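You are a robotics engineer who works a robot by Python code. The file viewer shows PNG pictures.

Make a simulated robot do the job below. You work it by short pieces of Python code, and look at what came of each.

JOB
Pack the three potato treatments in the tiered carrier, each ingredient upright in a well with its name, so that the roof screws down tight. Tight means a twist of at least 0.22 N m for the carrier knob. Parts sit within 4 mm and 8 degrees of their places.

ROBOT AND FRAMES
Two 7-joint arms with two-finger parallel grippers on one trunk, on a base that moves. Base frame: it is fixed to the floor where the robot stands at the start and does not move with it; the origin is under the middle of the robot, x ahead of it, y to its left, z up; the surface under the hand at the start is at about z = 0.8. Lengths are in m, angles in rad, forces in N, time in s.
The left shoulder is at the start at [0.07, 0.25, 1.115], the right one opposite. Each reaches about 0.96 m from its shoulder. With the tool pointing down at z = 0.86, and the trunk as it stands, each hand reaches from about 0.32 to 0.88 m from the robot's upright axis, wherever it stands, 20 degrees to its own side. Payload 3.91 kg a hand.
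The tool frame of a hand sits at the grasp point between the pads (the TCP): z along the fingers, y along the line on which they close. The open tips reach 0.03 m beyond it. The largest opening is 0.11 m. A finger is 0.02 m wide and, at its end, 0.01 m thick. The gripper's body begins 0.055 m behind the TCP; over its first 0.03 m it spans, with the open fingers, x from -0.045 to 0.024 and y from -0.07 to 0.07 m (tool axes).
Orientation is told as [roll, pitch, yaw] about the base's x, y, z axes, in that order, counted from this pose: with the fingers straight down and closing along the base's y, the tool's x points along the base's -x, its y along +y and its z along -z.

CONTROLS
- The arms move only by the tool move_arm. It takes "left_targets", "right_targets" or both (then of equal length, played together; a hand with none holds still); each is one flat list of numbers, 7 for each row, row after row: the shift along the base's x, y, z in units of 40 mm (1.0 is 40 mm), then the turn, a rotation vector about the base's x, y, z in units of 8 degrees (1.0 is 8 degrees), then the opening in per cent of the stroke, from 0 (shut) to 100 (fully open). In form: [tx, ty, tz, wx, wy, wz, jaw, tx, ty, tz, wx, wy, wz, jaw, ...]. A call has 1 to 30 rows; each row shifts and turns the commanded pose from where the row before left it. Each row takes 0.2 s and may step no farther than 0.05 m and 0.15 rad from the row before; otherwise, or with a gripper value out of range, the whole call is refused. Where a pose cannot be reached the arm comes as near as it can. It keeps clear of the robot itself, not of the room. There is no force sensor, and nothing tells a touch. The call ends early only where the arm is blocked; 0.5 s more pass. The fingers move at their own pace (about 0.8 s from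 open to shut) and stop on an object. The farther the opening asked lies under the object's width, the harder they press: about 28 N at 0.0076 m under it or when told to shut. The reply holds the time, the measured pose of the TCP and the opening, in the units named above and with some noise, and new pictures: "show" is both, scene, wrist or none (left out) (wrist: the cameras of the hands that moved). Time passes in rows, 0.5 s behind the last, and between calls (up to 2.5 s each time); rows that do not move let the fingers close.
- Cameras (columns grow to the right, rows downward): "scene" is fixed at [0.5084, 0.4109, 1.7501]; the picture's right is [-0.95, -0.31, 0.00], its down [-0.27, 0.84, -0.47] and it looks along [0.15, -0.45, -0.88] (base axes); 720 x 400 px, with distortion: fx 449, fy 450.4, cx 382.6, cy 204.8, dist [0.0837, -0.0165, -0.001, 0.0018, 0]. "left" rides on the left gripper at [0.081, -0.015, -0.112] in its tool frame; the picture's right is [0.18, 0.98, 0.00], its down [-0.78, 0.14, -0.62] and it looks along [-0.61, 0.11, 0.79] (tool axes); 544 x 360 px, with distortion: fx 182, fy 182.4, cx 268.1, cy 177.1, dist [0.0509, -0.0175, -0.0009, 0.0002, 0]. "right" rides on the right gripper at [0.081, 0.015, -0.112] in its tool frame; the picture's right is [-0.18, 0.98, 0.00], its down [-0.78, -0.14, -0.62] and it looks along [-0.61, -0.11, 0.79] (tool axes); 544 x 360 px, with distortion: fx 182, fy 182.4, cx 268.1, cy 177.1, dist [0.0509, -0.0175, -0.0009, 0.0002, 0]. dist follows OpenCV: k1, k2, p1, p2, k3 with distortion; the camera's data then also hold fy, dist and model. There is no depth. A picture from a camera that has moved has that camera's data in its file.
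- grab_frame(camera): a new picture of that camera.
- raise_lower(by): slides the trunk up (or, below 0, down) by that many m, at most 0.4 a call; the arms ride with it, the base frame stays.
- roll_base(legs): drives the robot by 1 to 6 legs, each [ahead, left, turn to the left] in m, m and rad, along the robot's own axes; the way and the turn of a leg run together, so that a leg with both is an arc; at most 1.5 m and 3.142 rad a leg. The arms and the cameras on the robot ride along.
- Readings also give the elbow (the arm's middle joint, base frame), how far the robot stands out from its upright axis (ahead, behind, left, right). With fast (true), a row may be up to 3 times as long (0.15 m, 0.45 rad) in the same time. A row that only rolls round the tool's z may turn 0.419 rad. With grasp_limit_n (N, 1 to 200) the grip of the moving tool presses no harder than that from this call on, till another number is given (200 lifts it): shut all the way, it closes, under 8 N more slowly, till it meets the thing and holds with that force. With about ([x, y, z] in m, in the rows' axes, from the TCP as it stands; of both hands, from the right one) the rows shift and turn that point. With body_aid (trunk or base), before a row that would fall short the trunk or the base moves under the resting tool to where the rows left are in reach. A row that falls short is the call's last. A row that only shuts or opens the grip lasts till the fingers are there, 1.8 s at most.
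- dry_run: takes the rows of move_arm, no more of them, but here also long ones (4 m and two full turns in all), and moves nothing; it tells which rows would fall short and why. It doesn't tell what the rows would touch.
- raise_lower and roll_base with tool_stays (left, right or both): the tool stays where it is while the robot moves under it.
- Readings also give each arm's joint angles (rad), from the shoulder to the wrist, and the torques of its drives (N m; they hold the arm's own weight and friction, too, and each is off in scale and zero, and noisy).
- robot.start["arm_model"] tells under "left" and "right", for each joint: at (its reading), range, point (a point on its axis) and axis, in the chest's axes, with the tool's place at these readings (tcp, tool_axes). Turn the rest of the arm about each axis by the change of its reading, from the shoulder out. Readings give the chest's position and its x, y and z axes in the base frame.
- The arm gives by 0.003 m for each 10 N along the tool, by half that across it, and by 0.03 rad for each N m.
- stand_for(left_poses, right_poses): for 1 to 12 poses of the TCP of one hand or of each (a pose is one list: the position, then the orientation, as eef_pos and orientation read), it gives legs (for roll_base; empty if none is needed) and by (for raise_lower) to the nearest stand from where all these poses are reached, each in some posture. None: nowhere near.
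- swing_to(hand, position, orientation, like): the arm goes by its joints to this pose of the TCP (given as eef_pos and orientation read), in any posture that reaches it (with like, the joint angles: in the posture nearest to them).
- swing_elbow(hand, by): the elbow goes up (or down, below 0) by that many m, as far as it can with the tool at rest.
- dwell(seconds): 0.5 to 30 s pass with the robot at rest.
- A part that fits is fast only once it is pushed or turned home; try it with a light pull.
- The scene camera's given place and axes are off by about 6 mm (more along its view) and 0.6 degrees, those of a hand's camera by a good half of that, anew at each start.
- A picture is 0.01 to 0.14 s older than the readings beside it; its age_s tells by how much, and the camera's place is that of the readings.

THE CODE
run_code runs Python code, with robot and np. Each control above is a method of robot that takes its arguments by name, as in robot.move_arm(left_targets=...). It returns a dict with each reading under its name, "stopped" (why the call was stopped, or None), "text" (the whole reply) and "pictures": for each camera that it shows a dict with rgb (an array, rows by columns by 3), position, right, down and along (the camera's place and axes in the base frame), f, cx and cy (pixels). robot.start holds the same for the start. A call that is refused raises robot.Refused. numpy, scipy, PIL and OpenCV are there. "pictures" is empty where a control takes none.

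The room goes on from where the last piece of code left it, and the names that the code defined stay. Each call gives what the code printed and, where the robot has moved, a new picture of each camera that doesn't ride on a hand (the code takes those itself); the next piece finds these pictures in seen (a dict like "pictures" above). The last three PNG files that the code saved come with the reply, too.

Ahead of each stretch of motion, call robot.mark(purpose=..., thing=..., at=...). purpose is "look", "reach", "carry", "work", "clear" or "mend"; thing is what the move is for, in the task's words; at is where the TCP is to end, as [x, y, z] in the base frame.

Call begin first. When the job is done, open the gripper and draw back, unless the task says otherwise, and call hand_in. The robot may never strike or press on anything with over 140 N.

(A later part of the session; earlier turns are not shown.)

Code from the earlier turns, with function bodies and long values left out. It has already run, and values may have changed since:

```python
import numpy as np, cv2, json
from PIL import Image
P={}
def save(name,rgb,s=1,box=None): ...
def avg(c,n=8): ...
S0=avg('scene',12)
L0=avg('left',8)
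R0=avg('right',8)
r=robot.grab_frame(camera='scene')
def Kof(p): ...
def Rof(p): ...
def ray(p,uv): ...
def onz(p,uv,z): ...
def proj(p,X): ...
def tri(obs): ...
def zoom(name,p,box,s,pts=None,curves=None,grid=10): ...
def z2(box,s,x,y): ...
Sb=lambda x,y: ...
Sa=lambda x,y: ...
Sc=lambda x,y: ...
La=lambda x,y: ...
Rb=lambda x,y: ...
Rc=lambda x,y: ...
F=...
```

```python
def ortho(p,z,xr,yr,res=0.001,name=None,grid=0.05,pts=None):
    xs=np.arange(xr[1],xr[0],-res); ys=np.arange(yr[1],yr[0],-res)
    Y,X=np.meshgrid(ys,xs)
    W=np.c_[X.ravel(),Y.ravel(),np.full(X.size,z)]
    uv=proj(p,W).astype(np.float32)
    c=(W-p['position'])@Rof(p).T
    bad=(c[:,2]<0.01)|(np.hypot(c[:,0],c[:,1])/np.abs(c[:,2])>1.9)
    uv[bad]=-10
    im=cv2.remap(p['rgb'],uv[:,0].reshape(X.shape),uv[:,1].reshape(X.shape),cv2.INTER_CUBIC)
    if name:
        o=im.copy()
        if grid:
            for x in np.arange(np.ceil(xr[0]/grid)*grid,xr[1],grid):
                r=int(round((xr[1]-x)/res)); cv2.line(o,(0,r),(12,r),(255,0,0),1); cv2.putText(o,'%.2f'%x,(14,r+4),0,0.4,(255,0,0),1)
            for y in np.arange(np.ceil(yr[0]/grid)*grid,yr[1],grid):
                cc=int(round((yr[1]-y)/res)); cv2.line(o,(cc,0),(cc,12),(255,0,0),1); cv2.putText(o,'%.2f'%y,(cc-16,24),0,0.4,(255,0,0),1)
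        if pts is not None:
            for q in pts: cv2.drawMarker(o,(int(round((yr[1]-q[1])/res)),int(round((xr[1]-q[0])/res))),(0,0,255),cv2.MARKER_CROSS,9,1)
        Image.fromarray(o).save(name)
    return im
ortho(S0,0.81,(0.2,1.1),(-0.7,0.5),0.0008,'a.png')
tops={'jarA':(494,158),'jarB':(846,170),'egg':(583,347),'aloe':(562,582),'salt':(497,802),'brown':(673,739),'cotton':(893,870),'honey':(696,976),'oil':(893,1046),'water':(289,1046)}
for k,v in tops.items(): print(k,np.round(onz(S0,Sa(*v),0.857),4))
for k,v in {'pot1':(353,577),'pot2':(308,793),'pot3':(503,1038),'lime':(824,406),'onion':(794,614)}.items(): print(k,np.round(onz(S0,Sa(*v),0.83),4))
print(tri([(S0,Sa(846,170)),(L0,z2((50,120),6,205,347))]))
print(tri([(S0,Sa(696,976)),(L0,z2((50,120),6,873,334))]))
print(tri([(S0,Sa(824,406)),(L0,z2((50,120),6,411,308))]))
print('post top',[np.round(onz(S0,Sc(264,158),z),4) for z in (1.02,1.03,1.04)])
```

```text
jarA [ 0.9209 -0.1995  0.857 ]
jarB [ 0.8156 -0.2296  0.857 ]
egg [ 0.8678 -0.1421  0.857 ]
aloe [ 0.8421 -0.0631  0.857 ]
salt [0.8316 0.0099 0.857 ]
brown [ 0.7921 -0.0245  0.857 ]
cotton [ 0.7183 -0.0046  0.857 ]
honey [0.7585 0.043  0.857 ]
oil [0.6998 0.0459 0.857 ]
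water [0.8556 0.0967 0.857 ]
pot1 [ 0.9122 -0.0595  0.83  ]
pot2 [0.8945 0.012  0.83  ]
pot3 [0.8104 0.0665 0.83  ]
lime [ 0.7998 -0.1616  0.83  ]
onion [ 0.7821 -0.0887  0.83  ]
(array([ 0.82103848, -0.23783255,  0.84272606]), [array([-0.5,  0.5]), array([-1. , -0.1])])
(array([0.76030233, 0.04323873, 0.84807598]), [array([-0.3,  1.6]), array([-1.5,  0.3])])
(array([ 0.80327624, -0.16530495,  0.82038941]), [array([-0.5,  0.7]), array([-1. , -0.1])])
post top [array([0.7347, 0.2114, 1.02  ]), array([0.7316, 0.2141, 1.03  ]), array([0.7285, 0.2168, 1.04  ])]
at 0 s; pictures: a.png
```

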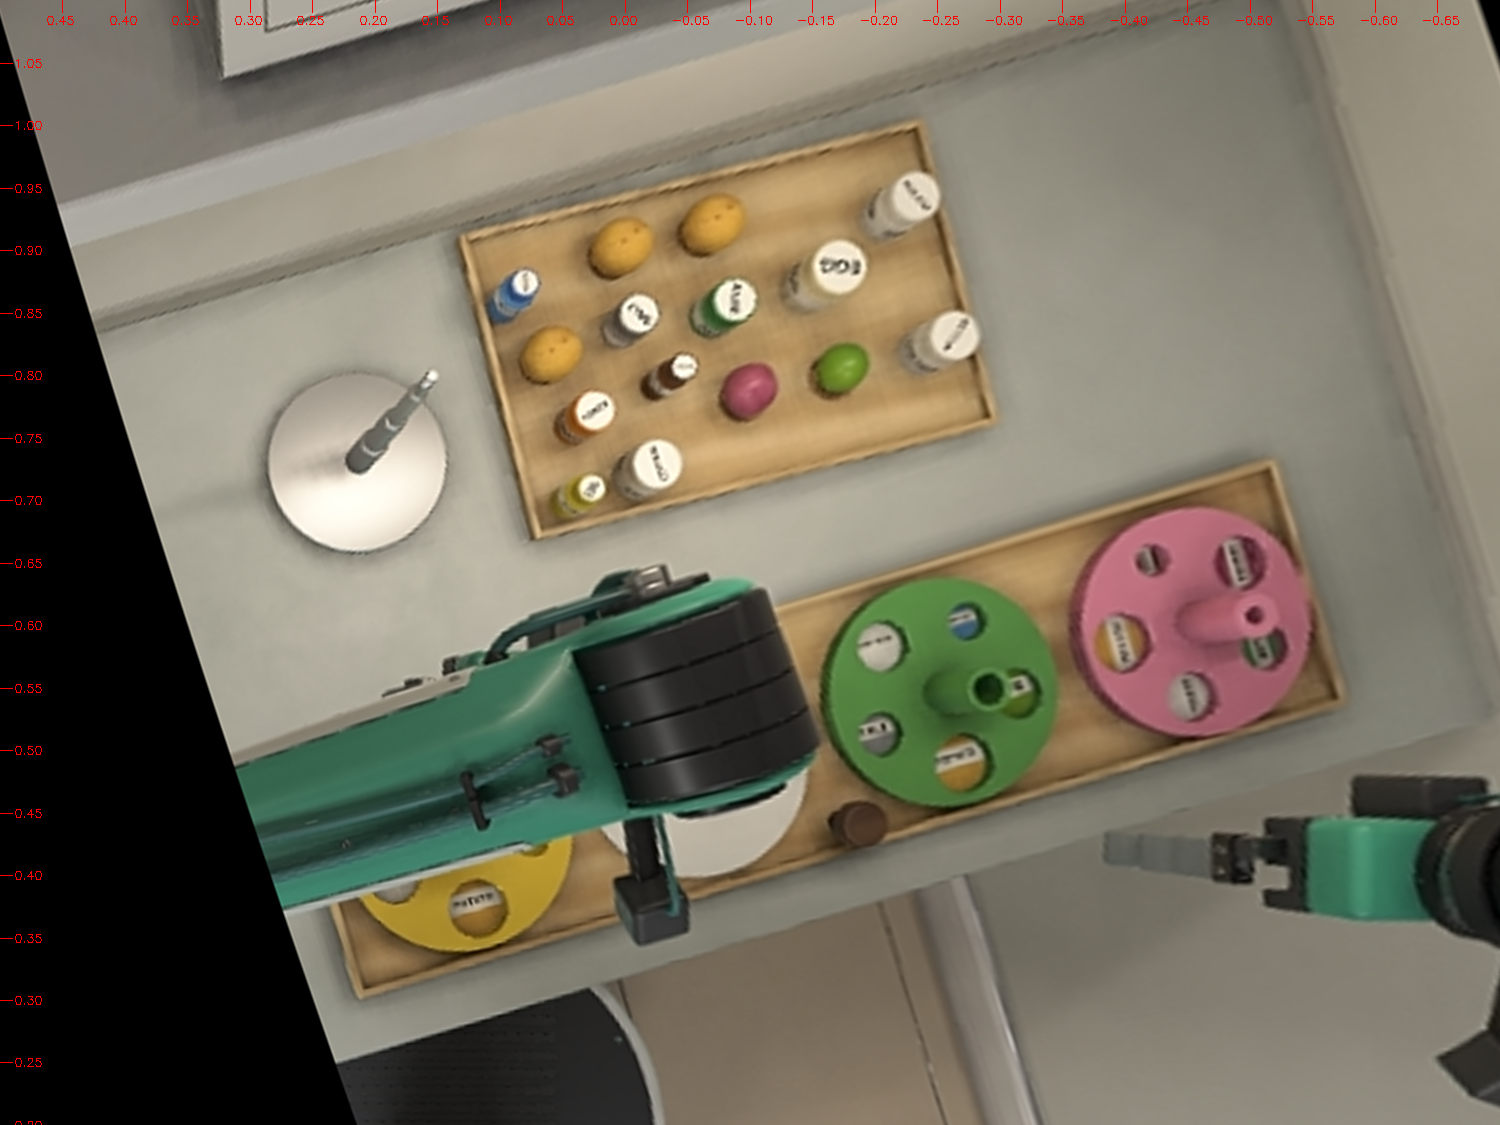

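```python
from scipy.spatial.transform import Rotation as Rot
def planeview(p,o,e1,e2,r1,r2,res):
    a=np.arange(r1[0],r1[1],res); b=np.arange(r2[1],r2[0],-res)
    A,B=np.meshgrid(a,b)
    W=np.array(o)+A.ravel()[:,None]*np.array(e1)+B.ravel()[:,None]*np.array(e2)
    uv=proj(p,W).astype(np.float32); c=(W-p['position'])@Rof(p).T
    uv[(c[:,2]<0.01)|(np.hypot(c[:,0],c[:,1])/np.abs(c[:,2])>1.9)]=-10
    im=cv2.remap(p['rgb'],uv[:,0].reshape(A.shape),uv[:,1].reshape(A.shape),cv2.INTER_CUBIC)
    for z in np.arange(np.ceil(r2[0]*10)/10,r2[1],0.1):
        r=int((r2[1]-z)/res); cv2.line(im,(0,r),(10,r),(255,0,0),1); cv2.putText(im,'%.1f'%z,(12,r+4),0,0.4,(255,0,0),1)
    return im
e=onz(S0,[(281,40),(221,395),(285,35),(495,36),(541,395)],0.8); print(e)
TA=np.radians(16.7); U=np.array([np.cos(TA),np.sin(TA),0]); V=np.array([-np.sin(TA),np.cos(TA),0])
print(e@U,e@V)
ims=[planeview(p,U*0.925,-V,[0,0,1],(-0.8,1.0),(0.7,1.5),0.002) for p in (S0,L0,R0)]
Image.fromarray(np.vstack(ims)).save('a.png')
ortho(R0,0.0,(-0.3,0.9),(-1.0,0.4),0.002,'b.png',grid=0.1)
import inspect
print([m for m in dir(robot) if not m.startswith('_')])
print(robot.stand_for(right_poses=[[0.912,-0.06,0.85,0,0,0],[0.8945,0.012,0.85,0,0,0],[0.925,-0.205,0.85,0,0,0],[0.37,0.13,0.85,0,0,0],[0.4416,-0.17,0.85,0,0,0],[0.727,0.217,1.06,0,0,0]]))
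```

```text
[[ 1.12290293 -0.5048182   0.8       ]
 [ 0.83478712  0.41503748  0.8       ]
 [ 1.12001494 -0.52740736  0.8       ]
 [ 0.52834988 -0.71462249  0.8       ]
 [ 0.25007396  0.22306636  0.8       ]]
[0.93047686 0.91884327 0.92121945 0.30071111 0.30362693] [-0.8062042   0.15764737 -0.82701071 -0.83630839  0.14179659]
['Refused', 'start']
{'stopped': None, 'text': 'legs: [[0.075, -0.15, 0.0], [0.0, 0.0, 1.047]]\nby: 0.2', 'legs': [[0.075, -0.15, 0.0], [0.0, 0.0, 1.047]], 'by': 0.2, 'pictures': {}}
at 0 s; pictures: scene, a.png, b.png
```

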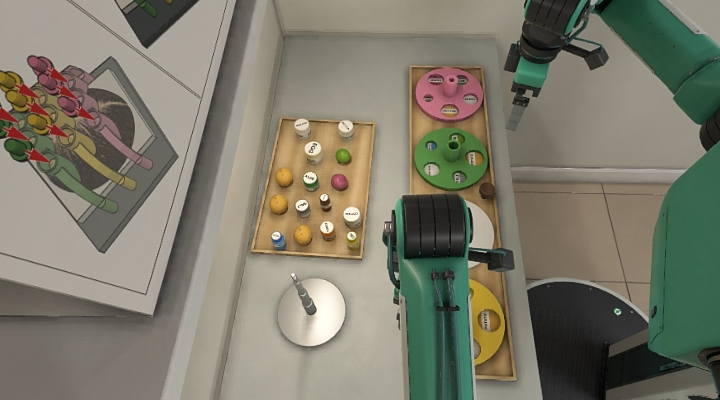

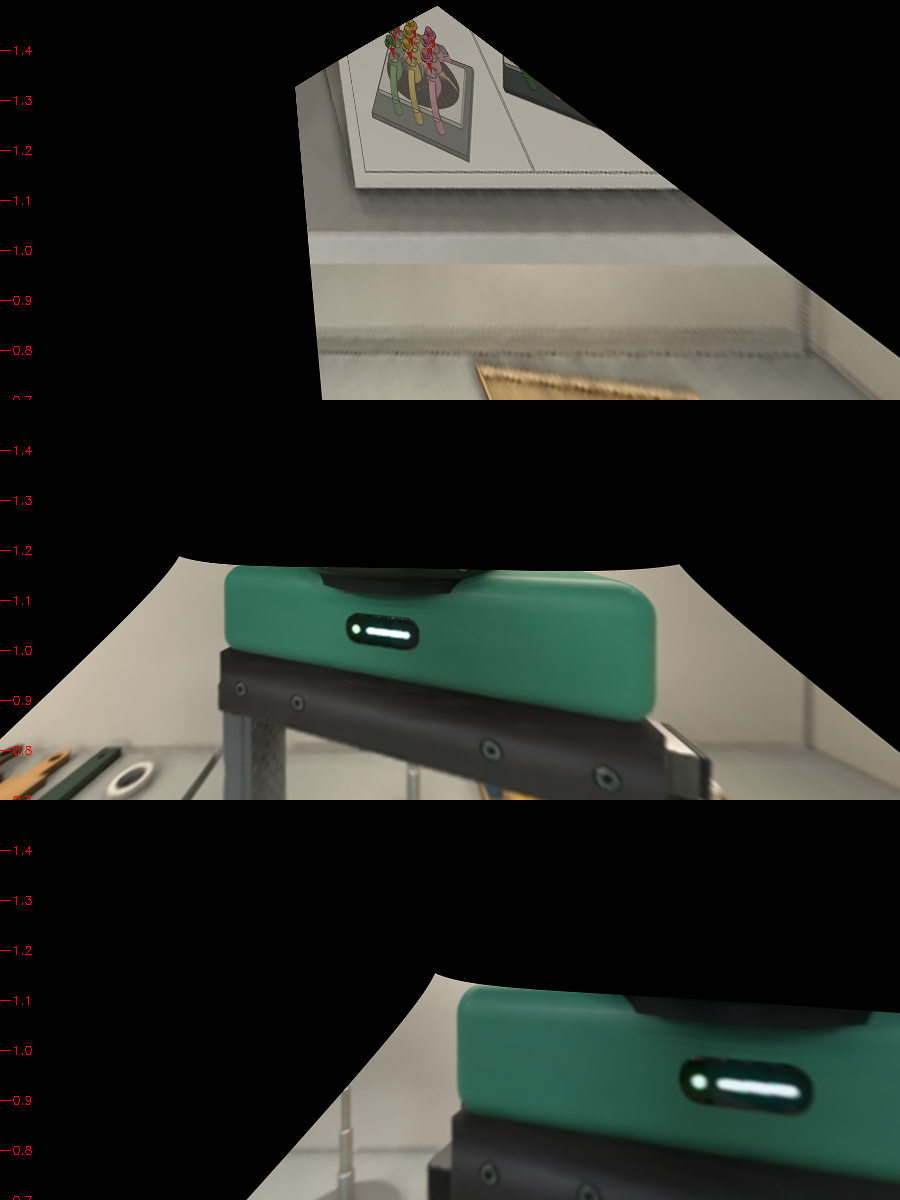

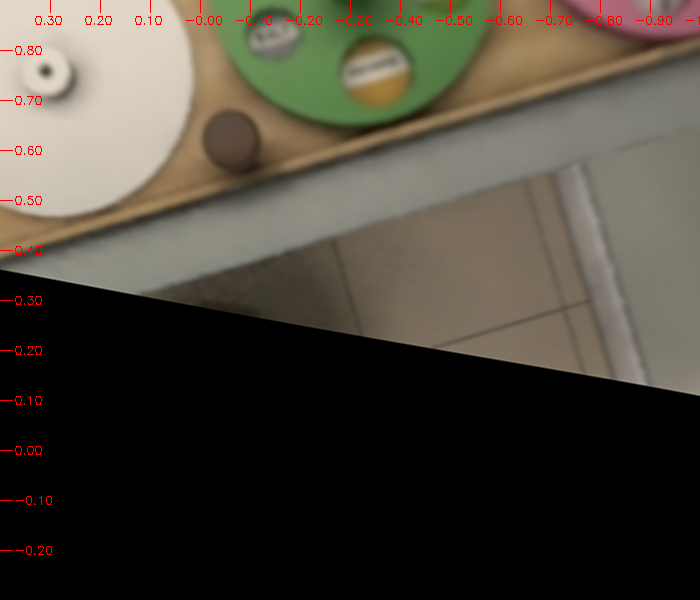

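```python
R0m=np.diag([-1.,1,-1])
def Rtool(rpy): return Rot.from_euler('xyz',rpy).as_matrix()@R0m
def rpy_of(R): return Rot.from_matrix(R@R0m.T).as_euler('xyz')
r=robot.grab_frame(camera='right'); print({k:v for k,v in r.items() if k!='pictures'}); print({k:v for k,v in r['pictures']['right'].items() if k!='rgb'})
st=robot.start
for side,p in (('left',L0),('right',R0)):
    Rt=Rtool(st[side+'_orientation']); t=np.array(st[side+'_eef_pos'])
    print(side,(p['position']-t)@Rt, Rof(p)@Rt)
def toolcam(side,p):
    s=1 if side=='right' else -1
    q=dict(p); q['position']=np.array([0.081,0.015*s,-0.112])
    Rt=Rtool(st[side+'_orientation']); M=Rof(P[side])@Rt
    q['right'],q['down'],q['along']=M
    return q
ims=[]
for side,p in (('left',L0),('right',R0)):
    q=toolcam(side,p)
    im=planeview(q,[0.01,0,0],[0,1,0],[0,0,1],(-0.1,0.1),(-0.06,0.05),0.0002)
    for y in np.arange(-0.09,0.1,0.01): cv2.line(im,(int((y+0.1)/0.0002),0),(int((y+0.1)/0.0002),550),(255,255,0),1)
    for z in np.arange(-0.05,0.05,0.01): cv2.line(im,(0,int((0.05-z)/0.0002)),(1000,int((0.05-z)/0.0002)),(255,255,0),1)
    ims.append(im)
Image.fromarray(np.vstack(ims)).save('a.png')
zoom('b.png',S0,(490,0,620,140),8)
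```

```text
{'stopped': None, 'text': 'taken', 'taken': ''}
{'position': array([ 0.3627, -0.217 ,  1.2001]), 'right': array([0.1771, 0.9842, 0.001 ]), 'down': array([ 0.777 , -0.1404,  0.6138]), 'along': array([ 0.6042, -0.1079, -0.7895]), 'f': 182.0, 'cx': 268.1, 'cy': 177.1, 'fy': 182.4, 'dist': array([ 0.0509, -0.0175, -0.0009,  0.0002,  0.    ]), 'model': 'radial', 'age_s': 0.047}
left [ 0.08120032 -0.01286787 -0.11323178] [[ 1.77248004e-01  9.84166158e-01  3.45056611e-04]
 [-7.75199498e-01  1.39829168e-01 -6.16046704e-01]
 [-6.06340567e-01  1.08925561e-01  7.87709553e-01]]
right [ 0.08162304  0.0145771  -0.11146635] [[-0.17707546  0.98419168 -0.00331818]
 [-0.77568781 -0.14163503 -0.61501864]
 [-0.6057662  -0.10633084  0.78850558]]
at 0 s; pictures: a.png, b.png
```

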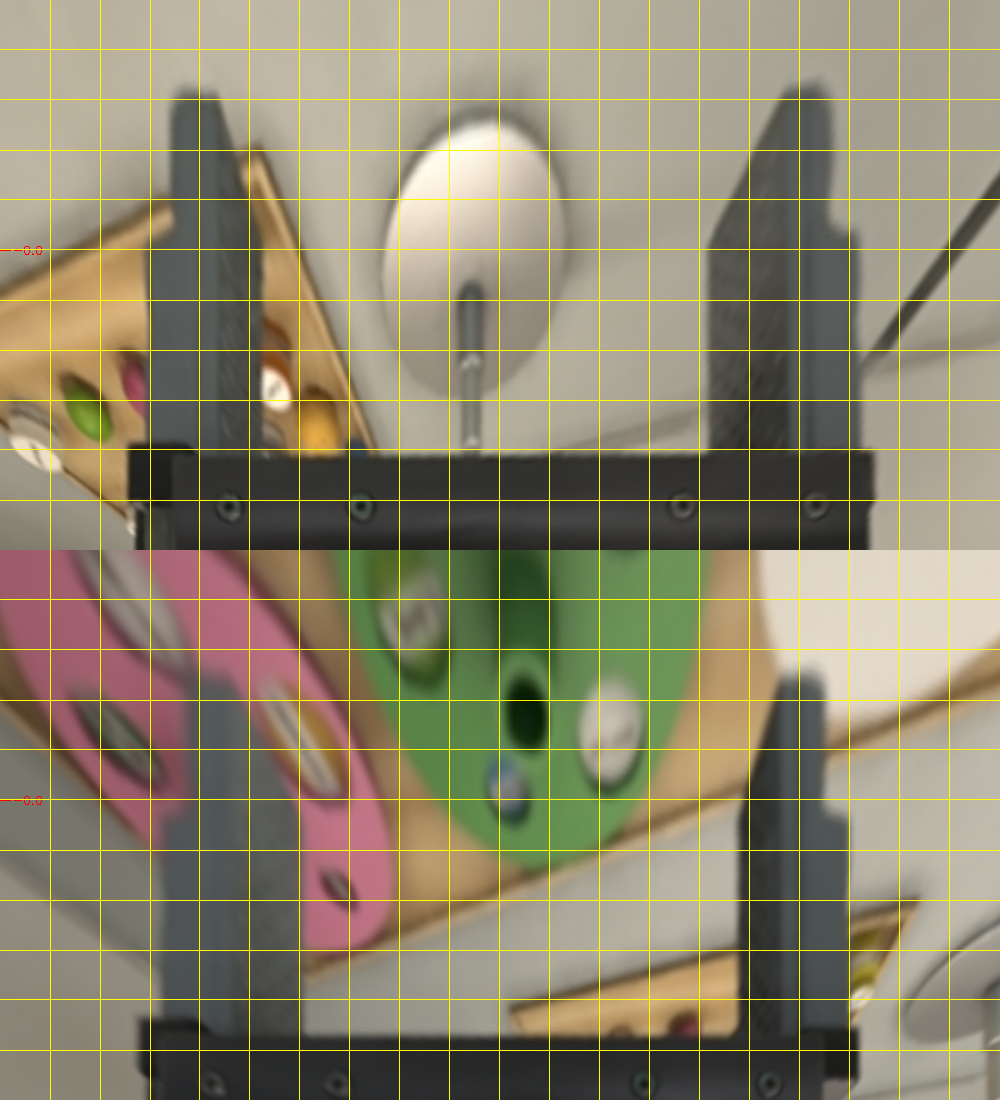

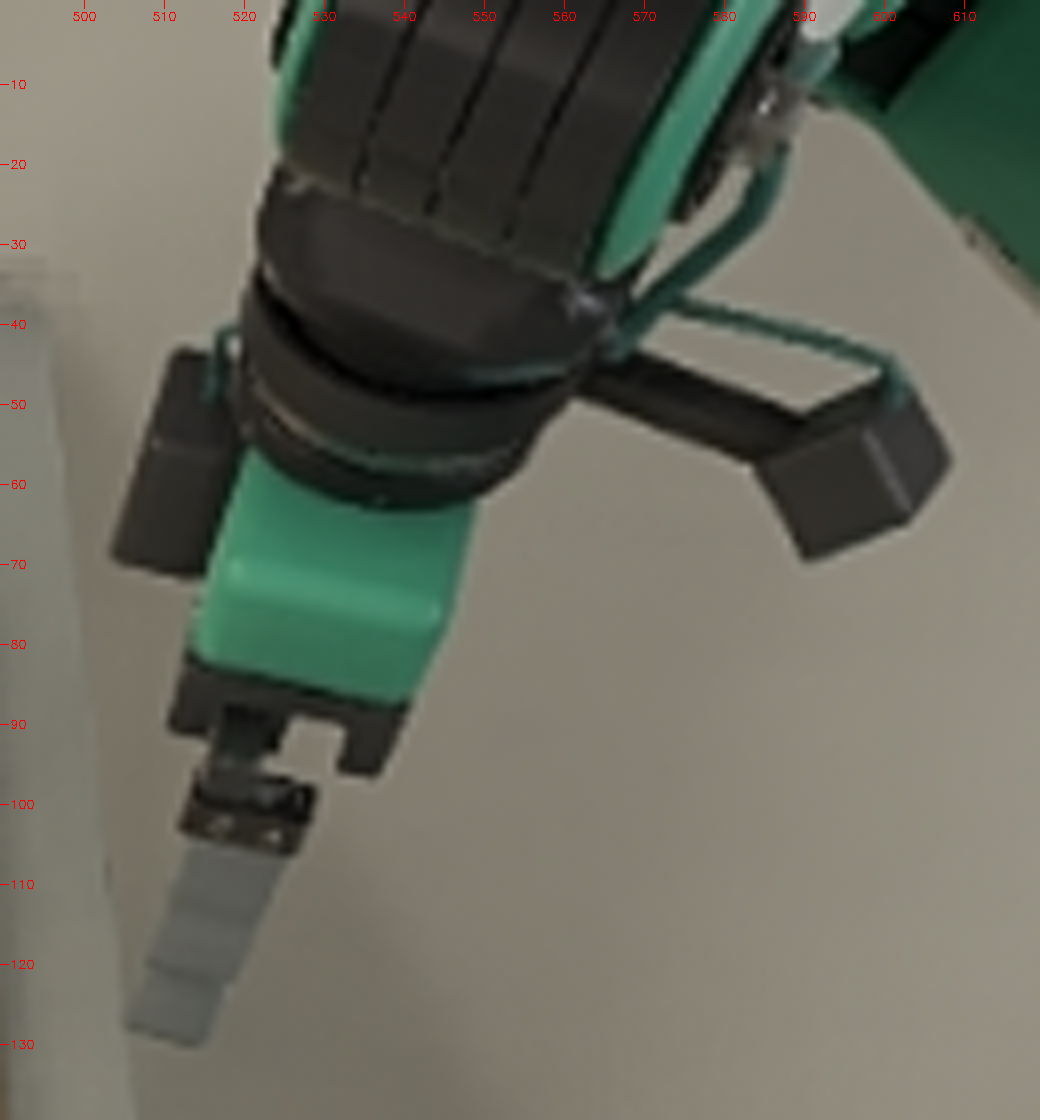

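```python
from scipy.optimize import least_squares
AM=robot.start['arm_model']
def fk(side,q):
    m=AM[side]; R=np.eye(3); t=np.zeros(3); pts=[]; axs=[]
    for i in range(7):
        a=np.array(m['axis'][i]); a=a/np.linalg.norm(a); p=np.array(m['point'][i])
        pts.append(R@p+t); axs.append(R@a)
        Ri=Rot.from_rotvec(a*(q[i]-m['at'][i])).as_matrix()
        t=R@(p-Ri@p)+t; R=R@Ri
    return R@np.array(m['tcp'])+t, R@np.array(m['tool_axes']).T, np.array(pts), np.array(axs)
def ik(side,pos,R,q0,n=60):
    lo,hi=np.array(AM[side]['range']).T; q=np.array(q0,float); mid=(lo+hi)/2
    for it in range(n):
        p,Rr,pts,axs=fk(side,q)
        e=np.r_[pos-p,0.3*Rot.from_matrix(R@Rr.T).as_rotvec()]
        J=np.vstack([np.cross(axs,p-pts).T,0.3*axs.T])
        Jp=J.T@np.linalg.inv(J@J.T+1e-4*np.eye(6))
        g=-((q-mid)/(hi-lo)*2)**5*0.3
        dq=Jp@e+(np.eye(7)-Jp@J)@g*(it<n-10)
        dq*=min(1,0.3/ (np.abs(dq).max()+1e-9)); q=np.clip(q+dq,lo+0.01,hi-0.01)
    p,Rr,pts,axs=fk(side,q)
    return q,np.linalg.norm(np.r_[pos-p,0.3*Rot.from_matrix(R@Rr.T).as_rotvec()]),pts
def RY(yaw,lean=0):   # yaw (deg) of the hand's forward direction, lean (deg): fingers point forward-down
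    return Rot.from_euler('z',yaw,degrees=True).as_matrix()@Rot.from_euler('y',-lean,degrees=True).as_matrix()@R0m
def tochest(pos,R,stand):
    x,y,psi,dz=stand; Rz=Rot.from_euler('z',psi,degrees=True).as_matrix()
    return Rz.T@(np.array(pos)-[x,y,0])-[0.007,0,1.11+dz], Rz.T@R
keys={'pot1':([0.912,-0.06,0.85],17,15),'pot2':([0.895,0.012,0.85],17,15),'water':([0.856,0.097,0.87],30,15),'jarA':([0.925,-0.205,0.86],17,10),'egg':([0.87,-0.142,0.86],17,0),'salt':([0.832,0.01,0.86],60,0),
'ypot':([0.37,0.125,0.86],17,15),'ypot up':([0.37,0.125,0.92],17,15),'gpot':([0.489,-0.261,0.86],17,15),'gpot up':([0.489,-0.261,0.92],17,15),'gsalt':([0.511,-0.195,0.92],-50,0),'ponion':([0.64,-0.48,0.86],-40,0),
'green':([0.54,-0.25,0.86],45,45),'green up':([0.56,-0.2,1.05],45,45),'yellow':([0.425,0.135,0.86],50,45),'pink':([0.6,-0.44,0.86],10,45),'post hi':([0.72,0.21,1.11],40,45),'post lo':([0.72,0.21,0.86],40,45),
'roof':([0.487,-0.051,0.845],30,0),'roof on':([0.727,0.217,1.09],30,0),'knob':([0.4416,-0.17,0.86],17,0),'knob up':([0.4416,-0.17,0.95],17,0)}
q0=np.array(AM['right']['at'])
lo,hi=np.array(AM['right']['range']).T
for stand in [(0,0,25,0),(0,0,30,0),(0,0,30,0.05),(0.05,0,20,0.03)]:
    print(stand)
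    for k,(p,y,l) in keys.items():
        pc,Rc_=tochest(p,RY(y,l),stand)
        q,e,pts=ik('right',pc,Rc_,q0)
        print('  %-8s e%.3f margin %.2f j%d'%(k,e,np.min(np.minimum(q-lo,hi-q)),np.argmin(np.minimum(q-lo,hi-q))+1),np.round(q,2),np.round(pts[3],2))
```

```text
t     e0.000 margin 0.20 j4 [ 1.69  0.36 -1.9   2.31 -1.91  1.41 -1.  ] [ 0.44 -0.37  0.04]
  ypot up  e0.000 margin 0.18 j4 [ 1.85  0.37 -1.84  2.33 -1.72  1.4  -1.03] [ 0.43 -0.38  0.1 ]
  gpot     e0.000 margin 0.03 j4 [ 0.58  1.9  -1.01  2.48 -1.96  0.94 -2.18] [ 0.01 -0.63  0.1 ]
  gpot up  e0.000 margin 0.01 j4 [ 0.74  1.96 -0.95  2.5  -1.73  1.07 -2.29] [-0.02 -0.63  0.11]
  gsalt    e0.000 margin 0.18 j4 [ 1.21  1.52 -1.21  2.34 -1.58  1.59 -1.02] [ 0.11 -0.65 -0.01]
  ponion   e0.000 margin 0.77 j6 [ 0.74  1.79 -1.08  1.65 -1.43  1.24 -2.13] [ 0.02 -0.64  0.06]
  green    e0.000 margin 0.16 j4 [ 0.7   1.96 -1.35  2.36 -2.4   0.19 -2.44] [-0.02 -0.63  0.11]
  green up e0.000 margin 0.10 j7 [ 1.31  1.89 -1.1   2.4  -1.52  0.89 -2.9 ] [-0.04 -0.64  0.04]
  yellow   e0.000 margin 0.08 j4 [ 1.33  0.65 -1.77  2.43 -2.74  1.39 -1.65] [ 0.39 -0.48 -0.08]
  pink     e0.000 margin 0.40 j4 [ 1.07  2.08 -1.65  2.11 -2.36  0.32 -2.22] [-0.09 -0.61  0.08]
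  post hi  e0.000 margin 0.75 j7 [ 1.88  0.58 -1.67  1.61 -1.89  1.08 -2.25] [ 0.39 -0.45  0.11]
  post lo  e0.000 margin 0.49 j5 [ 1.49  0.58 -1.76  1.62 -2.37  0.87 -2.  ] [ 0.41 -0.45 -0.03]
  roof     e0.000 margin 0.22 j4 [ 1.42  1.07 -1.65  2.29 -1.76  1.46 -2.  ] [ 0.27 -0.59 -0.03]
  roof on  e0.000 margin 0.31 j6 [ 1.87  0.23 -1.71  0.89 -1.29  1.7  -2.57] [ 0.44 -0.32  0.12]
  knob     e0.004 margin 0.01 j4 [ 1.02  1.48 -1.25  2.5  -1.78  1.48 -1.97] [ 0.12 -0.65 -0.02]
  knob up  e0.011 margin 0.01 j4 [ 1.35  1.49 -1.23  2.5  -1.48  1.66 -1.97] [ 0.12 -0.65 -0.  ]
(0, 0, 30, 0)
  pot1     e0.000 margin 0.29 j7 [ 1.46  0.86 -1.59  1.03 -1.69  1.2  -2.72] [ 0.34 -0.54 -0.03]
  pot2     e0.000 margin 0.41 j7 [ 1.48  0.76 -1.62  1.04 -1.71  1.21 -2.6 ] [ 0.37 -0.51 -0.03]
  water    e0.000 margin 0.32 j7 [ 1.52  0.67 -1.64  1.1  -1.68  1.23 -2.68] [ 0.39 -0.48 -0.02]
  jarA     e0.004 margin 0.01 j7 [ 1.44  1.01 -1.53  0.91 -1.61  1.3  -2.99] [ 0.29 -0.58 -0.03]
  egg      e0.000 margin 0.17 j7 [ 1.48  0.97 -1.59  1.05 -1.57  1.47 -2.83] [ 0.31 -0.57 -0.02]
  salt     e0.097 margin 0.01 j7 [ 1.51  0.77 -1.63  1.12 -1.57  1.46 -2.99] [ 0.37 -0.51 -0.02]
  ypot     e0.000 margin 0.14 j4 [ 1.68  0.45 -1.91  2.37 -1.93  1.44 -0.94] [ 0.43 -0.41  0.04]
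  ypot up  e0.000 margin 0.12 j4 [ 1.85  0.46 -1.85  2.39 -1.73  1.43 -0.98] [ 0.42 -0.41  0.1 ]
  gpot     e0.003 margin 0.01 j4 [ 0.58  2.06 -1.14  2.5  -1.99  0.79 -2.15] [-0.02 -0.61  0.15]
  gpot up  e0.015 margin 0.01 j4 [ 0.83  2.13 -1.11  2.5  -1.72  0.98 -2.34] [-0.07 -0.6   0.14]
  gsalt    e0.000 margin 0.13 j4 [ 0.86  1.71 -0.91  2.38 -1.54  1.48 -1.04] [ 0.04 -0.65  0.03]
  ponion   e0.000 margin 0.64 j2 [ 0.79  1.92 -1.24  1.67 -1.35  1.14 -2.17] [-0.02 -0.63  0.09]
  green    e0.000 margin 0.14 j4 [ 0.85  2.08 -1.56  2.37 -2.41  0.14 -2.46] [-0.07 -0.61  0.12]
  green up e0.000 margin 0.05 j7 [ 1.56  2.03 -1.3   2.42 -1.5   0.97 -2.95] [-0.09 -0.62  0.01]
  yellow   e0.000 margin 0.02 j4 [ 1.29  0.74 -1.75  2.49 -2.77  1.43 -1.63] [ 0.36 -0.51 -0.09]
  pink     e0.000 margin 0.36 j2 [ 1.11  2.2  -1.74  2.11 -2.34  0.26 -2.26] [-0.13 -0.58  0.1 ]
  post hi  e0.000 margin 0.77 j7 [ 1.88  0.71 -1.66  1.69 -1.92  1.13 -2.23] [ 0.37 -0.5   0.1 ]
  post lo  e0.000 margin 0.45 j5 [ 1.45  0.71 -1.71  1.7  -2.41  0.91 -1.99] [ 0.38 -0.5  -0.04]
  roof     e0.000 margin 0.16 j4 [ 1.33  1.21 -1.56  2.35 -1.78  1.48 -1.99] [ 0.22 -0.62 -0.04]
  roof on  e0.000 margin 0.31 j6 [ 1.9   0.38 -1.74  1.03 -1.29  1.69 -2.5 ] [ 0.43 -0.38  0.12]
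  knob     e0.029 margin 0.01 j4 [ 0.76  1.65 -1.04  2.5  -1.78  1.37 -1.97] [ 0.06 -0.65  0.02]
  knob up  e0.034 margin 0.01 j4 [ 0.89  1.7  -0.8   2.5  -1.45  1.55 -2.01] [ 0.05 -0.65  0.03]
(0, 0, 30, 0.05)
  pot1     e0.000 margin 0.28 j7 [ 1.38  0.84 -1.59  0.99 -1.7   1.13 -2.72] [ 0.34 -0.53 -0.05]
  pot2     e0.000 margin 0.40 j7 [ 1.4   0.73 -1.62  1.   -1.72  1.14 -2.6 ] [ 0.37 -0.5  -0.05]
  water    e0.000 margin 0.32 j7 [ 1.44  0.65 -1.64  1.07 -1.7   1.16 -2.68] [ 0.39 -0.48 -0.04]
  jarA     e0.009 margin 0.01 j7 [ 1.35  0.98 -1.5   0.87 -1.61  1.23 -2.99] [ 0.3  -0.57 -0.05]
  egg      e0.000 margin 0.16 j7 [ 1.38  0.95 -1.56  1.02 -1.59  1.39 -2.84] [ 0.31 -0.56 -0.04]
  salt     e0.101 margin 0.01 j7 [ 1.44  0.75 -1.65  1.09 -1.58  1.38 -2.99] [ 0.37 -0.51 -0.04]
  ypot     e0.000 margin 0.18 j4 [ 1.54  0.45 -1.95  2.33 -2.08  1.46 -0.95] [ 0.43 -0.41 -0.02]
  ypot up  e0.000 margin 0.14 j4 [ 1.71  0.45 -1.9   2.38 -1.89  1.44 -0.95] [ 0.43 -0.41  0.05]
  gpot     e0.000 margin 0.05 j4 [ 0.54  1.95 -1.24  2.46 -2.2   0.77 -2.02] [ 0.   -0.63  0.12]
  gpot up  e0.006 margin 0.01 j4 [ 0.6   2.08 -1.13  2.5  -1.94  0.81 -2.18] [-0.03 -0.61  0.15]
  gsalt    e0.000 margin 0.14 j4 [ 0.82  1.68 -1.04  2.37 -1.67  1.37 -1.02] [ 0.05 -0.65  0.03]
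  ponion   e0.000 margin 0.70 j2 [ 0.74  1.87 -1.3   1.64 -1.36  1.03 -2.17] [ 0.   -0.64  0.08]
  green    e0.000 margin 0.20 j4 [ 1.14  2.   -1.88  2.31 -2.51  0.19 -2.49] [-0.07 -0.62  0.06]
  green up e0.000 margin 0.06 j7 [ 1.11  2.1  -1.19  2.45 -1.59  0.61 -2.94] [-0.1  -0.6   0.09]
  yellow   e0.025 margin 0.01 j5 [ 1.17  0.75 -1.79  2.43 -2.85  1.38 -1.64] [ 0.35 -0.51 -0.12]
  pink     e0.000 margin 0.40 j2 [ 1.35  2.17 -1.98  2.06 -2.45  0.3  -2.28] [-0.14 -0.59  0.04]
  post hi  e0.000 margin 0.79 j4 [ 1.81  0.72 -1.68  1.72 -2.01  1.08 -2.17] [ 0.37 -0.5   0.07]
  post lo  e0.000 margin 0.36 j5 [ 1.35  0.69 -1.7   1.65 -2.5   0.87 -1.96] [ 0.38 -0.49 -0.07]
  roof     e0.000 margin 0.20 j4 [ 1.19  1.18 -1.56  2.31 -1.91  1.42 -1.99] [ 0.22 -0.61 -0.06]
  roof on  e0.000 margin 0.37 j6 [ 1.82  0.41 -1.72  1.09 -1.34  1.63 -2.47] [ 0.43 -0.39  0.09]
  knob     e0.006 margin 0.01 j4 [ 0.68  1.6  -1.15  2.5  -1.94  1.29 -1.94] [ 0.08 -0.65  0.  ]
  knob up  e0.037 margin 0.01 j4 [ 0.82  1.68 -0.94  2.5  -1.63  1.44 -1.99] [ 0.05 -0.65  0.03]
(0.05, 0, 20, 0.03)
  pot1     e0.000 margin 0.37 j7 [ 1.44  0.66 -1.65  1.07 -1.71  1.16 -2.63] [ 0.39 -0.48 -0.04]
  pot2     e0.000 margin 0.48 j7 [ 1.46  0.54 -1.67  1.06 -1.73  1.17 -2.52] [ 0.42 -0.44 -0.04]
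  water    e0.000 margin 0.39 j7 [ 1.49  0.44 -1.68  1.1  -1.7   1.19 -2.62] [ 0.43 -0.4  -0.03]
  jarA     e0.000 margin 0.09 j7 [ 1.43  0.83 -1.58  1.   -1.63  1.26 -2.91] [ 0.35 -0.53 -0.04]
  egg      e0.000 margin 0.25 j7 [ 1.46  0.78 -1.63  1.11 -1.58  1.42 -2.75] [ 0.36 -0.52 -0.03]
  salt     e0.079 margin 0.01 j7 [ 1.48  0.55 -1.67  1.13 -1.57  1.41 -2.99] [ 0.42 -0.44 -0.03]
  ypot     e0.000 margin 0.22 j4 [ 1.65  0.15 -1.95  2.29 -1.97  1.41 -0.88] [ 0.46 -0.29  0.03]
  ypot up  e0.000 margin 0.19 j4 [ 1.81  0.16 -1.87  2.32 -1.78  1.37 -0.9 ] [ 0.45 -0.29  0.09]
  gpot     e0.025 margin 0.01 j4 [ 0.58  1.76 -1.08  2.5  -2.15  1.03 -2.08] [ 0.04 -0.65  0.05]
  gpot up  e0.049 margin 0.01 j4 [ 0.66  1.86 -0.94  2.5  -1.9   1.08 -2.17] [ 0.01 -0.64  0.09]
  gsalt    e0.000 margin 0.09 j4 [ 1.27  1.42 -1.36  2.42 -1.67  1.55 -0.92] [ 0.14 -0.64 -0.02]
  ponion   e0.000 margin 0.75 j4 [ 0.73  1.74 -1.1   1.76 -1.51  1.19 -2.05] [ 0.04 -0.65  0.05]
  green    e0.000 margin 0.10 j4 [ 0.99  1.85 -1.65  2.41 -2.54  0.31 -2.44] [-0.01 -0.64  0.05]
  green up e0.005 margin 0.01 j4 [ 0.93  1.9  -0.87  2.5  -1.64  0.71 -2.78] [-0.02 -0.63  0.08]
  yellow   e0.000 margin 0.03 j5 [ 1.37  0.43 -1.95  2.41 -2.83  1.43 -1.48] [ 0.43 -0.4  -0.08]
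  pink     e0.000 margin 0.34 j4 [ 1.29  2.04 -1.86  2.18 -2.49  0.39 -2.22] [-0.09 -0.62  0.04]
  post hi  e0.000 margin 0.82 j4 [ 1.87  0.48 -1.7   1.69 -1.95  1.07 -2.12] [ 0.41 -0.42  0.11]
  post lo  e0.000 margin 0.39 j5 [ 1.44  0.45 -1.78  1.66 -2.47  0.91 -1.9 ] [ 0.43 -0.41 -0.05]
  roof     e0.000 margin 0.18 j4 [ 1.38  0.92 -1.72  2.33 -1.86  1.43 -1.88] [ 0.32 -0.56 -0.05]
  roof on  e0.000 margin 0.37 j6 [ 1.85  0.16 -1.71  1.03 -1.29  1.64 -2.45] [ 0.45 -0.29  0.11]
  knob     e0.033 margin 0.01 j4 [ 1.07  1.34 -1.44  2.5  -1.92  1.48 -1.86] [ 0.16 -0.64 -0.05]
  knob up  e0.053 margin 0.01 j4 [ 1.43  1.38 -1.43  2.5  -1.58  1.6  -1.85] [ 0.16 -0.64 -0.01]
at 0 s; pictures: none, as the robot has not moved
```

```python
keys={'pot1':([0.912,-0.06,0.85],[0,17],15),'pot2':([0.895,0.012,0.85],[0,17],15),'water':([0.856,0.097,0.87],[17],15),'jarA':([0.925,-0.205,0.86],[0,17],15),'egg':([0.87,-0.142,0.86],[0],0),'salt':([0.832,0.01,0.86],[0],0),
'ypot up':([0.37,0.125,0.91],[17],15),'gpot up':([0.489,-0.261,0.91],[17],15),'gsalt':([0.511,-0.195,0.91],[-40],0),'ponion':([0.65,-0.475,0.86],[-30],0),
'green':([0.54,-0.25,0.86],[-20,0,20,45],45),'yellow':([0.425,0.135,0.86],[60,80,100],45),'pink':([0.6,-0.44,0.86],[-20,10],45),'post hi':([0.72,0.21,1.11],[30],45),'post lo':([0.72,0.21,0.86],[30],45),
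'roof on':([0.727,0.217,1.09],[0],0),'knob up':([0.4416,-0.17,0.93],[0],0)}
import time
def evalstand(stand,verbose=False):
    w=[]
    for k,(p,ys,l) in keys.items():
        best=-9
        for y in ys:
            pc,Rc_=tochest(p,RY(y,l),stand)
            q,e,pts=ik('right',pc,Rc_,q0,40)
            mm=np.minimum(q-lo,hi-q); mm[3]=min(hi[3]-q[3],q[3]-0.3)
            m=mm.min()-10*e
            if m>best: best=m; bq=q; by=y; bj=mm.argmin()+1
        w.append((round(best,2),k,bj))
        if verbose: print(k,by,round(best,2),bj,np.round(bq,2))
    return sorted(w)[:4]
t=time.time()
for v0 in (0.03,0.07,0.11):
  for h in (20,24,28):
    for dz in (0,0.05):
        s=(V[0]*v0,V[1]*v0,h,dz); print(v0,h,dz,evalstand(s))
print(time.time()-t)
```

```text
0.03 20 0 [(np.float64(0.05), 'knob up', np.int64(4)), (np.float64(0.1), 'gpot up', np.int64(4)), (np.float64(0.17), 'yellow', np.int64(4)), (np.float64(0.18), 'ypot up', np.int64(4))]
0.03 20 0.05 [(np.float64(0.06), 'knob up', np.int64(4)), (np.float64(0.12), 'gpot up', np.int64(4)), (np.float64(0.2), 'ypot up', np.int64(4)), (np.float64(0.21), 'jarA', np.int64(7))]
0.03 24 0 [(np.float64(0.01), 'knob up', np.int64(4)), (np.float64(0.07), 'gpot up', np.int64(4)), (np.float64(0.12), 'yellow', np.int64(4)), (np.float64(0.14), 'ypot up', np.int64(4))]
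0.03 24 0.05 [(np.float64(0.02), 'knob up', np.int64(4)), (np.float64(0.09), 'gpot up', np.int64(4)), (np.float64(0.15), 'ypot up', np.int64(4)), (np.float64(0.23), 'gsalt', np.int64(4))]
0.03 28 0 [(np.float64(-0.15), 'knob up', np.int64(4)), (np.float64(0.05), 'gpot up', np.int64(4)), (np.float64(0.08), 'yellow', np.int64(7)), (np.float64(0.09), 'ypot up', np.int64(4))]
0.03 28 0.05 [(np.float64(-0.12), 'knob up', np.int64(4)), (np.float64(0.07), 'gpot up', np.int64(4)), (np.float64(0.11), 'ypot up', np.int64(4)), (np.float64(0.19), 'gsalt', np.int64(4))]
0.07 20 0 [(np.float64(0.09), 'knob up', np.int64(4)), (np.float64(0.1), 'jarA', np.int64(7)), (np.float64(0.11), 'ypot up', np.int64(4)), (np.float64(0.14), 'yellow', np.int64(4))]
0.07 20 0.05 [(np.float64(0.07), 'jarA', np.int64(7)), (np.float64(0.1), 'knob up', np.int64(4)), (np.float64(0.13), 'ypot up', np.int64(4)), (np.float64(0.18), 'gpot up', np.int64(4))]
0.07 24 0 [(np.float64(0.05), 'knob up', np.int64(4)), (np.float64(0.06), 'ypot up', np.int64(4)), (np.float64(0.09), 'yellow', np.int64(4)), (np.float64(0.14), 'gpot up', np.int64(4))]
0.07 24 0.05 [(np.float64(0.06), 'knob up', np.int64(4)), (np.float64(0.08), 'ypot up', np.int64(4)), (np.float64(0.13), 'jarA', np.int64(7)), (np.float64(0.16), 'gpot up', np.int64(4))]
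0.07 28 0 [(np.float64(0.01), 'ypot up', np.int64(4)), (np.float64(0.02), 'knob up', np.int64(4)), (np.float64(0.04), 'yellow', np.int64(4)), (np.float64(0.12), 'gpot up', np.int64(4))]
0.07 28 0.05 [(np.float64(0.03), 'knob up', np.int64(4)), (np.float64(0.03), 'ypot up', np.int64(4)), (np.float64(0.11), 'yellow', np.int64(4)), (np.float64(0.14), 'gpot up', np.int64(4))]
0.11 20 0 [(np.float64(-0.21), 'jarA', np.int64(7)), (np.float64(0.05), 'ypot up', np.int64(4)), (np.float64(0.1), 'egg', np.int64(7)), (np.float64(0.12), 'yellow', np.int64(4))]
0.11 20 0.05 [(np.float64(-0.48), 'jarA', np.int64(4)), (np.float64(0.07), 'egg', np.int64(7)), (np.float64(0.07), 'ypot up', np.int64(4)), (np.float64(0.14), 'knob up', np.int64(4))]
0.11 24 0 [(np.float64(-0.05), 'ypot up', np.int64(4)), (np.float64(0.01), 'jarA', np.int64(7)), (np.float64(0.08), 'yellow', np.int64(4)), (np.float64(0.11), 'knob up', np.int64(4))]
0.11 24 0.05 [(np.float64(-0.09), 'jarA', np.int64(7)), (np.float64(0.02), 'ypot up', np.int64(4)), (np.float64(0.11), 'knob up', np.int64(4)), (np.float64(0.13), 'egg', np.int64(7))]
0.11 28 0 [(np.float64(-0.3), 'ypot up', np.int64(4)), (np.float64(0.03), 'yellow', np.int64(4)), (np.float64(0.06), 'jarA', np.int64(7)), (np.float64(0.08), 'knob up', np.int64(4))]
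0.11 28 0.05 [(np.float64(-0.19), 'ypot up', np.int64(4)), (np.float64(0.03), 'jarA', np.int64(7)), (np.float64(0.08), 'knob up', np.int64(4)), (np.float64(0.1), 'yellow', np.int64(4))]
13.32362699508667
at 0 s; pictures: none, as the robot has not moved
```

```python
cmd={s:[np.array(st[s+'_eef_pos']),Rtool(st[s+'_orientation']),100.] for s in ('left','right')}
def rows_from(p0,R0_,seq):
    out=[]
    for p,R,j in seq:
        out+=list((np.array(p)-p0)/0.04)+list(Rot.from_matrix(R@R0_.T).as_rotvec()/np.radians(8))+[j]
        p0=np.array(p);R0_=R
    return [float(x) for x in out]
def dry(seq,stand=None,side='right'):
    s2=[]
    for p,R in seq:
        if stand is not None:
            Rz=Rot.from_euler('z',stand[2],degrees=True).as_matrix()
            p=Rz.T@(np.array(p)-[stand[0],stand[1],0]); R=Rz.T@R
        s2.append((p,R,50))
    r=robot.dry_run(**{side+'_targets':rows_from(cmd[side][0],cmd[side][1],s2)})
    return r['text']
def K(x,y,z,yaw,l): return (np.array([x,y,z]),RY(yaw,l))
stand=(V[0]*0.035,V[1]*0.035,20,0)
print(dry([K(.81,.066,.92,17,0),K(.81,.066,.85,17,0),K(.81,.066,.92,17,0),K(.489,-.261,.92,17,0),K(.489,-.261,.86,17,0),K(.489,-.261,.92,17,0),K(.856,.097,.93,17,15),K(.856,.097,.87,17,15),K(.856,.097,.93,17,15),K(.6,-.263,.93,-19,15),K(.925,-.205,.93,5,15),K(.925,-.205,.86,5,15),K(.925,-.205,.93,5,15),K(.58,-.197,.93,30,15),K(.51,-.195,.93,-40,0),K(.51,-.195,.86,-40,0)],stand))
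print(dry([K(.5,-.26,.95,20,20),K(.535,-.25,.92,30,45),K(.535,-.25,.86,30,45),K(.535,-.25,.92,30,45),K(.64,0,1.11,30,45),K(.72,.21,1.11,30,45),K(.72,.21,.86,30,45),K(.64,.16,.93,30,45),K(.895,.012,.93,17,15),K(.895,.012,.85,17,15),K(.895,.012,.93,17,15),K(.37,.125,.92,17,15),K(.37,.125,.86,17,15),K(.37,.125,.93,17,15),K(.425,.135,.92,80,45),K(.425,.135,.86,80,45),K(.425,.135,.95,80,45),K(.72,.21,1.11,30,45)],stand))
print(dry([K(.912,-.06,.93,17,15),K(.912,-.06,.85,17,15),K(.912,-.06,.93,17,15),K(.584,-.385,.9,-50,15),K(.65,-.475,.86,-30,0),K(.59,-.44,.92,0,45),K(.59,-.44,.86,0,45),K(.59,-.44,.95,0,45),K(.72,.21,1.11,30,45),K(.487,-.051,.845,10,0),K(.727,.217,1.09,10,0),K(.4416,-.17,.95,0,0),K(.4416,-.17,.85,0,0),K(.4416,-.17,.95,0,0),K(.727,.217,1.1,0,0)],stand))
```

```text
every row is in reach
every row is in reach
Traceback (most recent call last):
  File "code10", line 22, in <module>
    print(dry([K(.912,-.06,.93,17,15),K(.912,-.06,.85,17,15),K(.912,-.06,.93,17,15),K(.584,-.385,.9,-50,15),K(.65,-.475,.86,-30,0),K(.59,-.44,.92,0,45),K(.59,-.44,.86,0,45),K(.59,-.44,.95,0,45),K(.72,.21,1.11,30,45),K(.487,-.051,.845,10,0),K(.727,.217,1.09,10,0),K(.4416,-.17,.95,0,0),K(.4416,-.17,.85,0,0),K(.4416,-.17,.95,0,0),K(.727,.217,1.1,0,0)],stand))
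          ~~~^^^^^^^^^^^^^^^^^^^^^^^^^^^^^^^^^^^^^^^^^^^^^^^^^^^^^^^^^^^^^^^^^^^^^^^^^^^^^^^^^^^^^^^^^^^^^^^^^^^^^^^^^^^^^^^^^^^^^^^^^^^^^^^^^^^^^^^^^^^^^^^^^^^^^^^^^^^^^^^^^^^^^^^^^^^^^^^^^^^^^^^^^^^^^^^^^^^^^^^^^^^^^^^^^^^^^^^^^^^^^^^^^^^^^^^^^^^^^^^^^^^^^^^^^^^^^^^^^^^^^^^^^^^^^^^^^^^^^^^^^^^^^^^^^^^^^^^^^^^^^^^^^^^^^^^^^^^^^^^^^^^^^^^^^^^^^^^^^^^^^^^^
  File "code10", line 16, in dry
    r=robot.dry_run(**{side+'_targets':rows_from(cmd[side][0],cmd[side][1],s2)})
Refused: row 15 goes too far
at 0 s; pictures: scene
```

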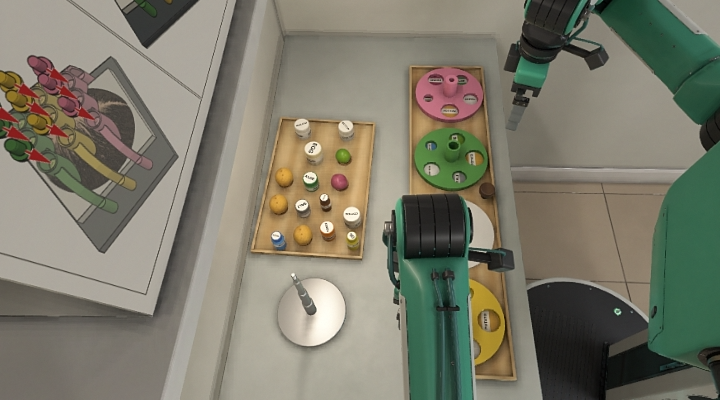

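```python
t1=dry([K(.912,-.06,.93,17,15),K(.912,-.06,.85,17,15),K(.912,-.06,.93,17,15),K(.584,-.385,.9,-50,15),K(.65,-.475,.86,-30,0),K(.59,-.44,.92,0,45),K(.59,-.44,.86,0,45),K(.59,-.44,.95,0,45),K(.72,.21,1.11,30,45)],stand)
t2=dry([K(.487,-.051,.845,10,0),K(.727,.217,1.09,10,0),K(.4416,-.17,.95,0,0),K(.4416,-.17,.85,0,0),K(.4416,-.17,.95,0,0),K(.727,.217,1.1,0,0)],stand)
print(t1,'|',t2)
if t1==t2=='every row is in reach':
    robot.mark(purpose='reach',thing='potato (stand facing the table)',at=[0.49,-0.03,1.09])
    r=robot.roll_base(legs=[[0,0.035,0.349]])
    print(r['text'])
    S1=avg('scene',10); L1=avg('left',6); R1=avg('right',6)
    save('a.png',S1['rgb'],2.2); save('b.png',L1['rgb'],2.5); save('c.png',R1['rgb'],2.5)
    print(R1['position'],L1['position'])
```

```text
every row is in reach | every row is in reach
time: 1.6
left_eef_pos: [0.4161, 0.3979, 1.1136]
left_orientation: [0.002, 0.002, 0.352]
left_gripper_width: 0.1099
left_joint angles: [1.639, 0.723, -1.134, 1.873, 1.777, -2.011, 1.21]
left_joint torques: [23.85, 0.72, 7.46, -3.7, -0.03, -0.12, 0.0]
left_elbow: [0.1809, 0.6399, 1.1429]
right_eef_pos: [0.4912, -0.0309, 1.0888]
right_orientation: [0.0, 0.001, 0.352]
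right_gripper_width: 0.1103
right_joint angles: [1.543, 0.883, -1.031, 2.142, -1.29, 2.011, -1.826]
right_joint torques: [17.74, -2.7, 5.24, -2.02, 0.03, -0.14, 0.07]
right_elbow: [0.4969, -0.3641, 1.1184]
trunk travel left (down, up): [-0.55, 0.39]
robot x, y, heading: [0.0007, 0.0405, 0.35]
stands out: [0.573, 0.29, 0.581, 0.63]
chest position: [-0.0005, 0.0349, 1.1154]
chest axes: [[0.9391, 0.3436, -0.0037], [-0.3436, 0.9391, 0.0012], [0.0039, 0.0002, 1.0]]
[ 0.41   -0.0451  1.2003] [0.3445 0.3561 1.2268]
at 2 s; pictures: scene, a.png, b.png, c.png
```

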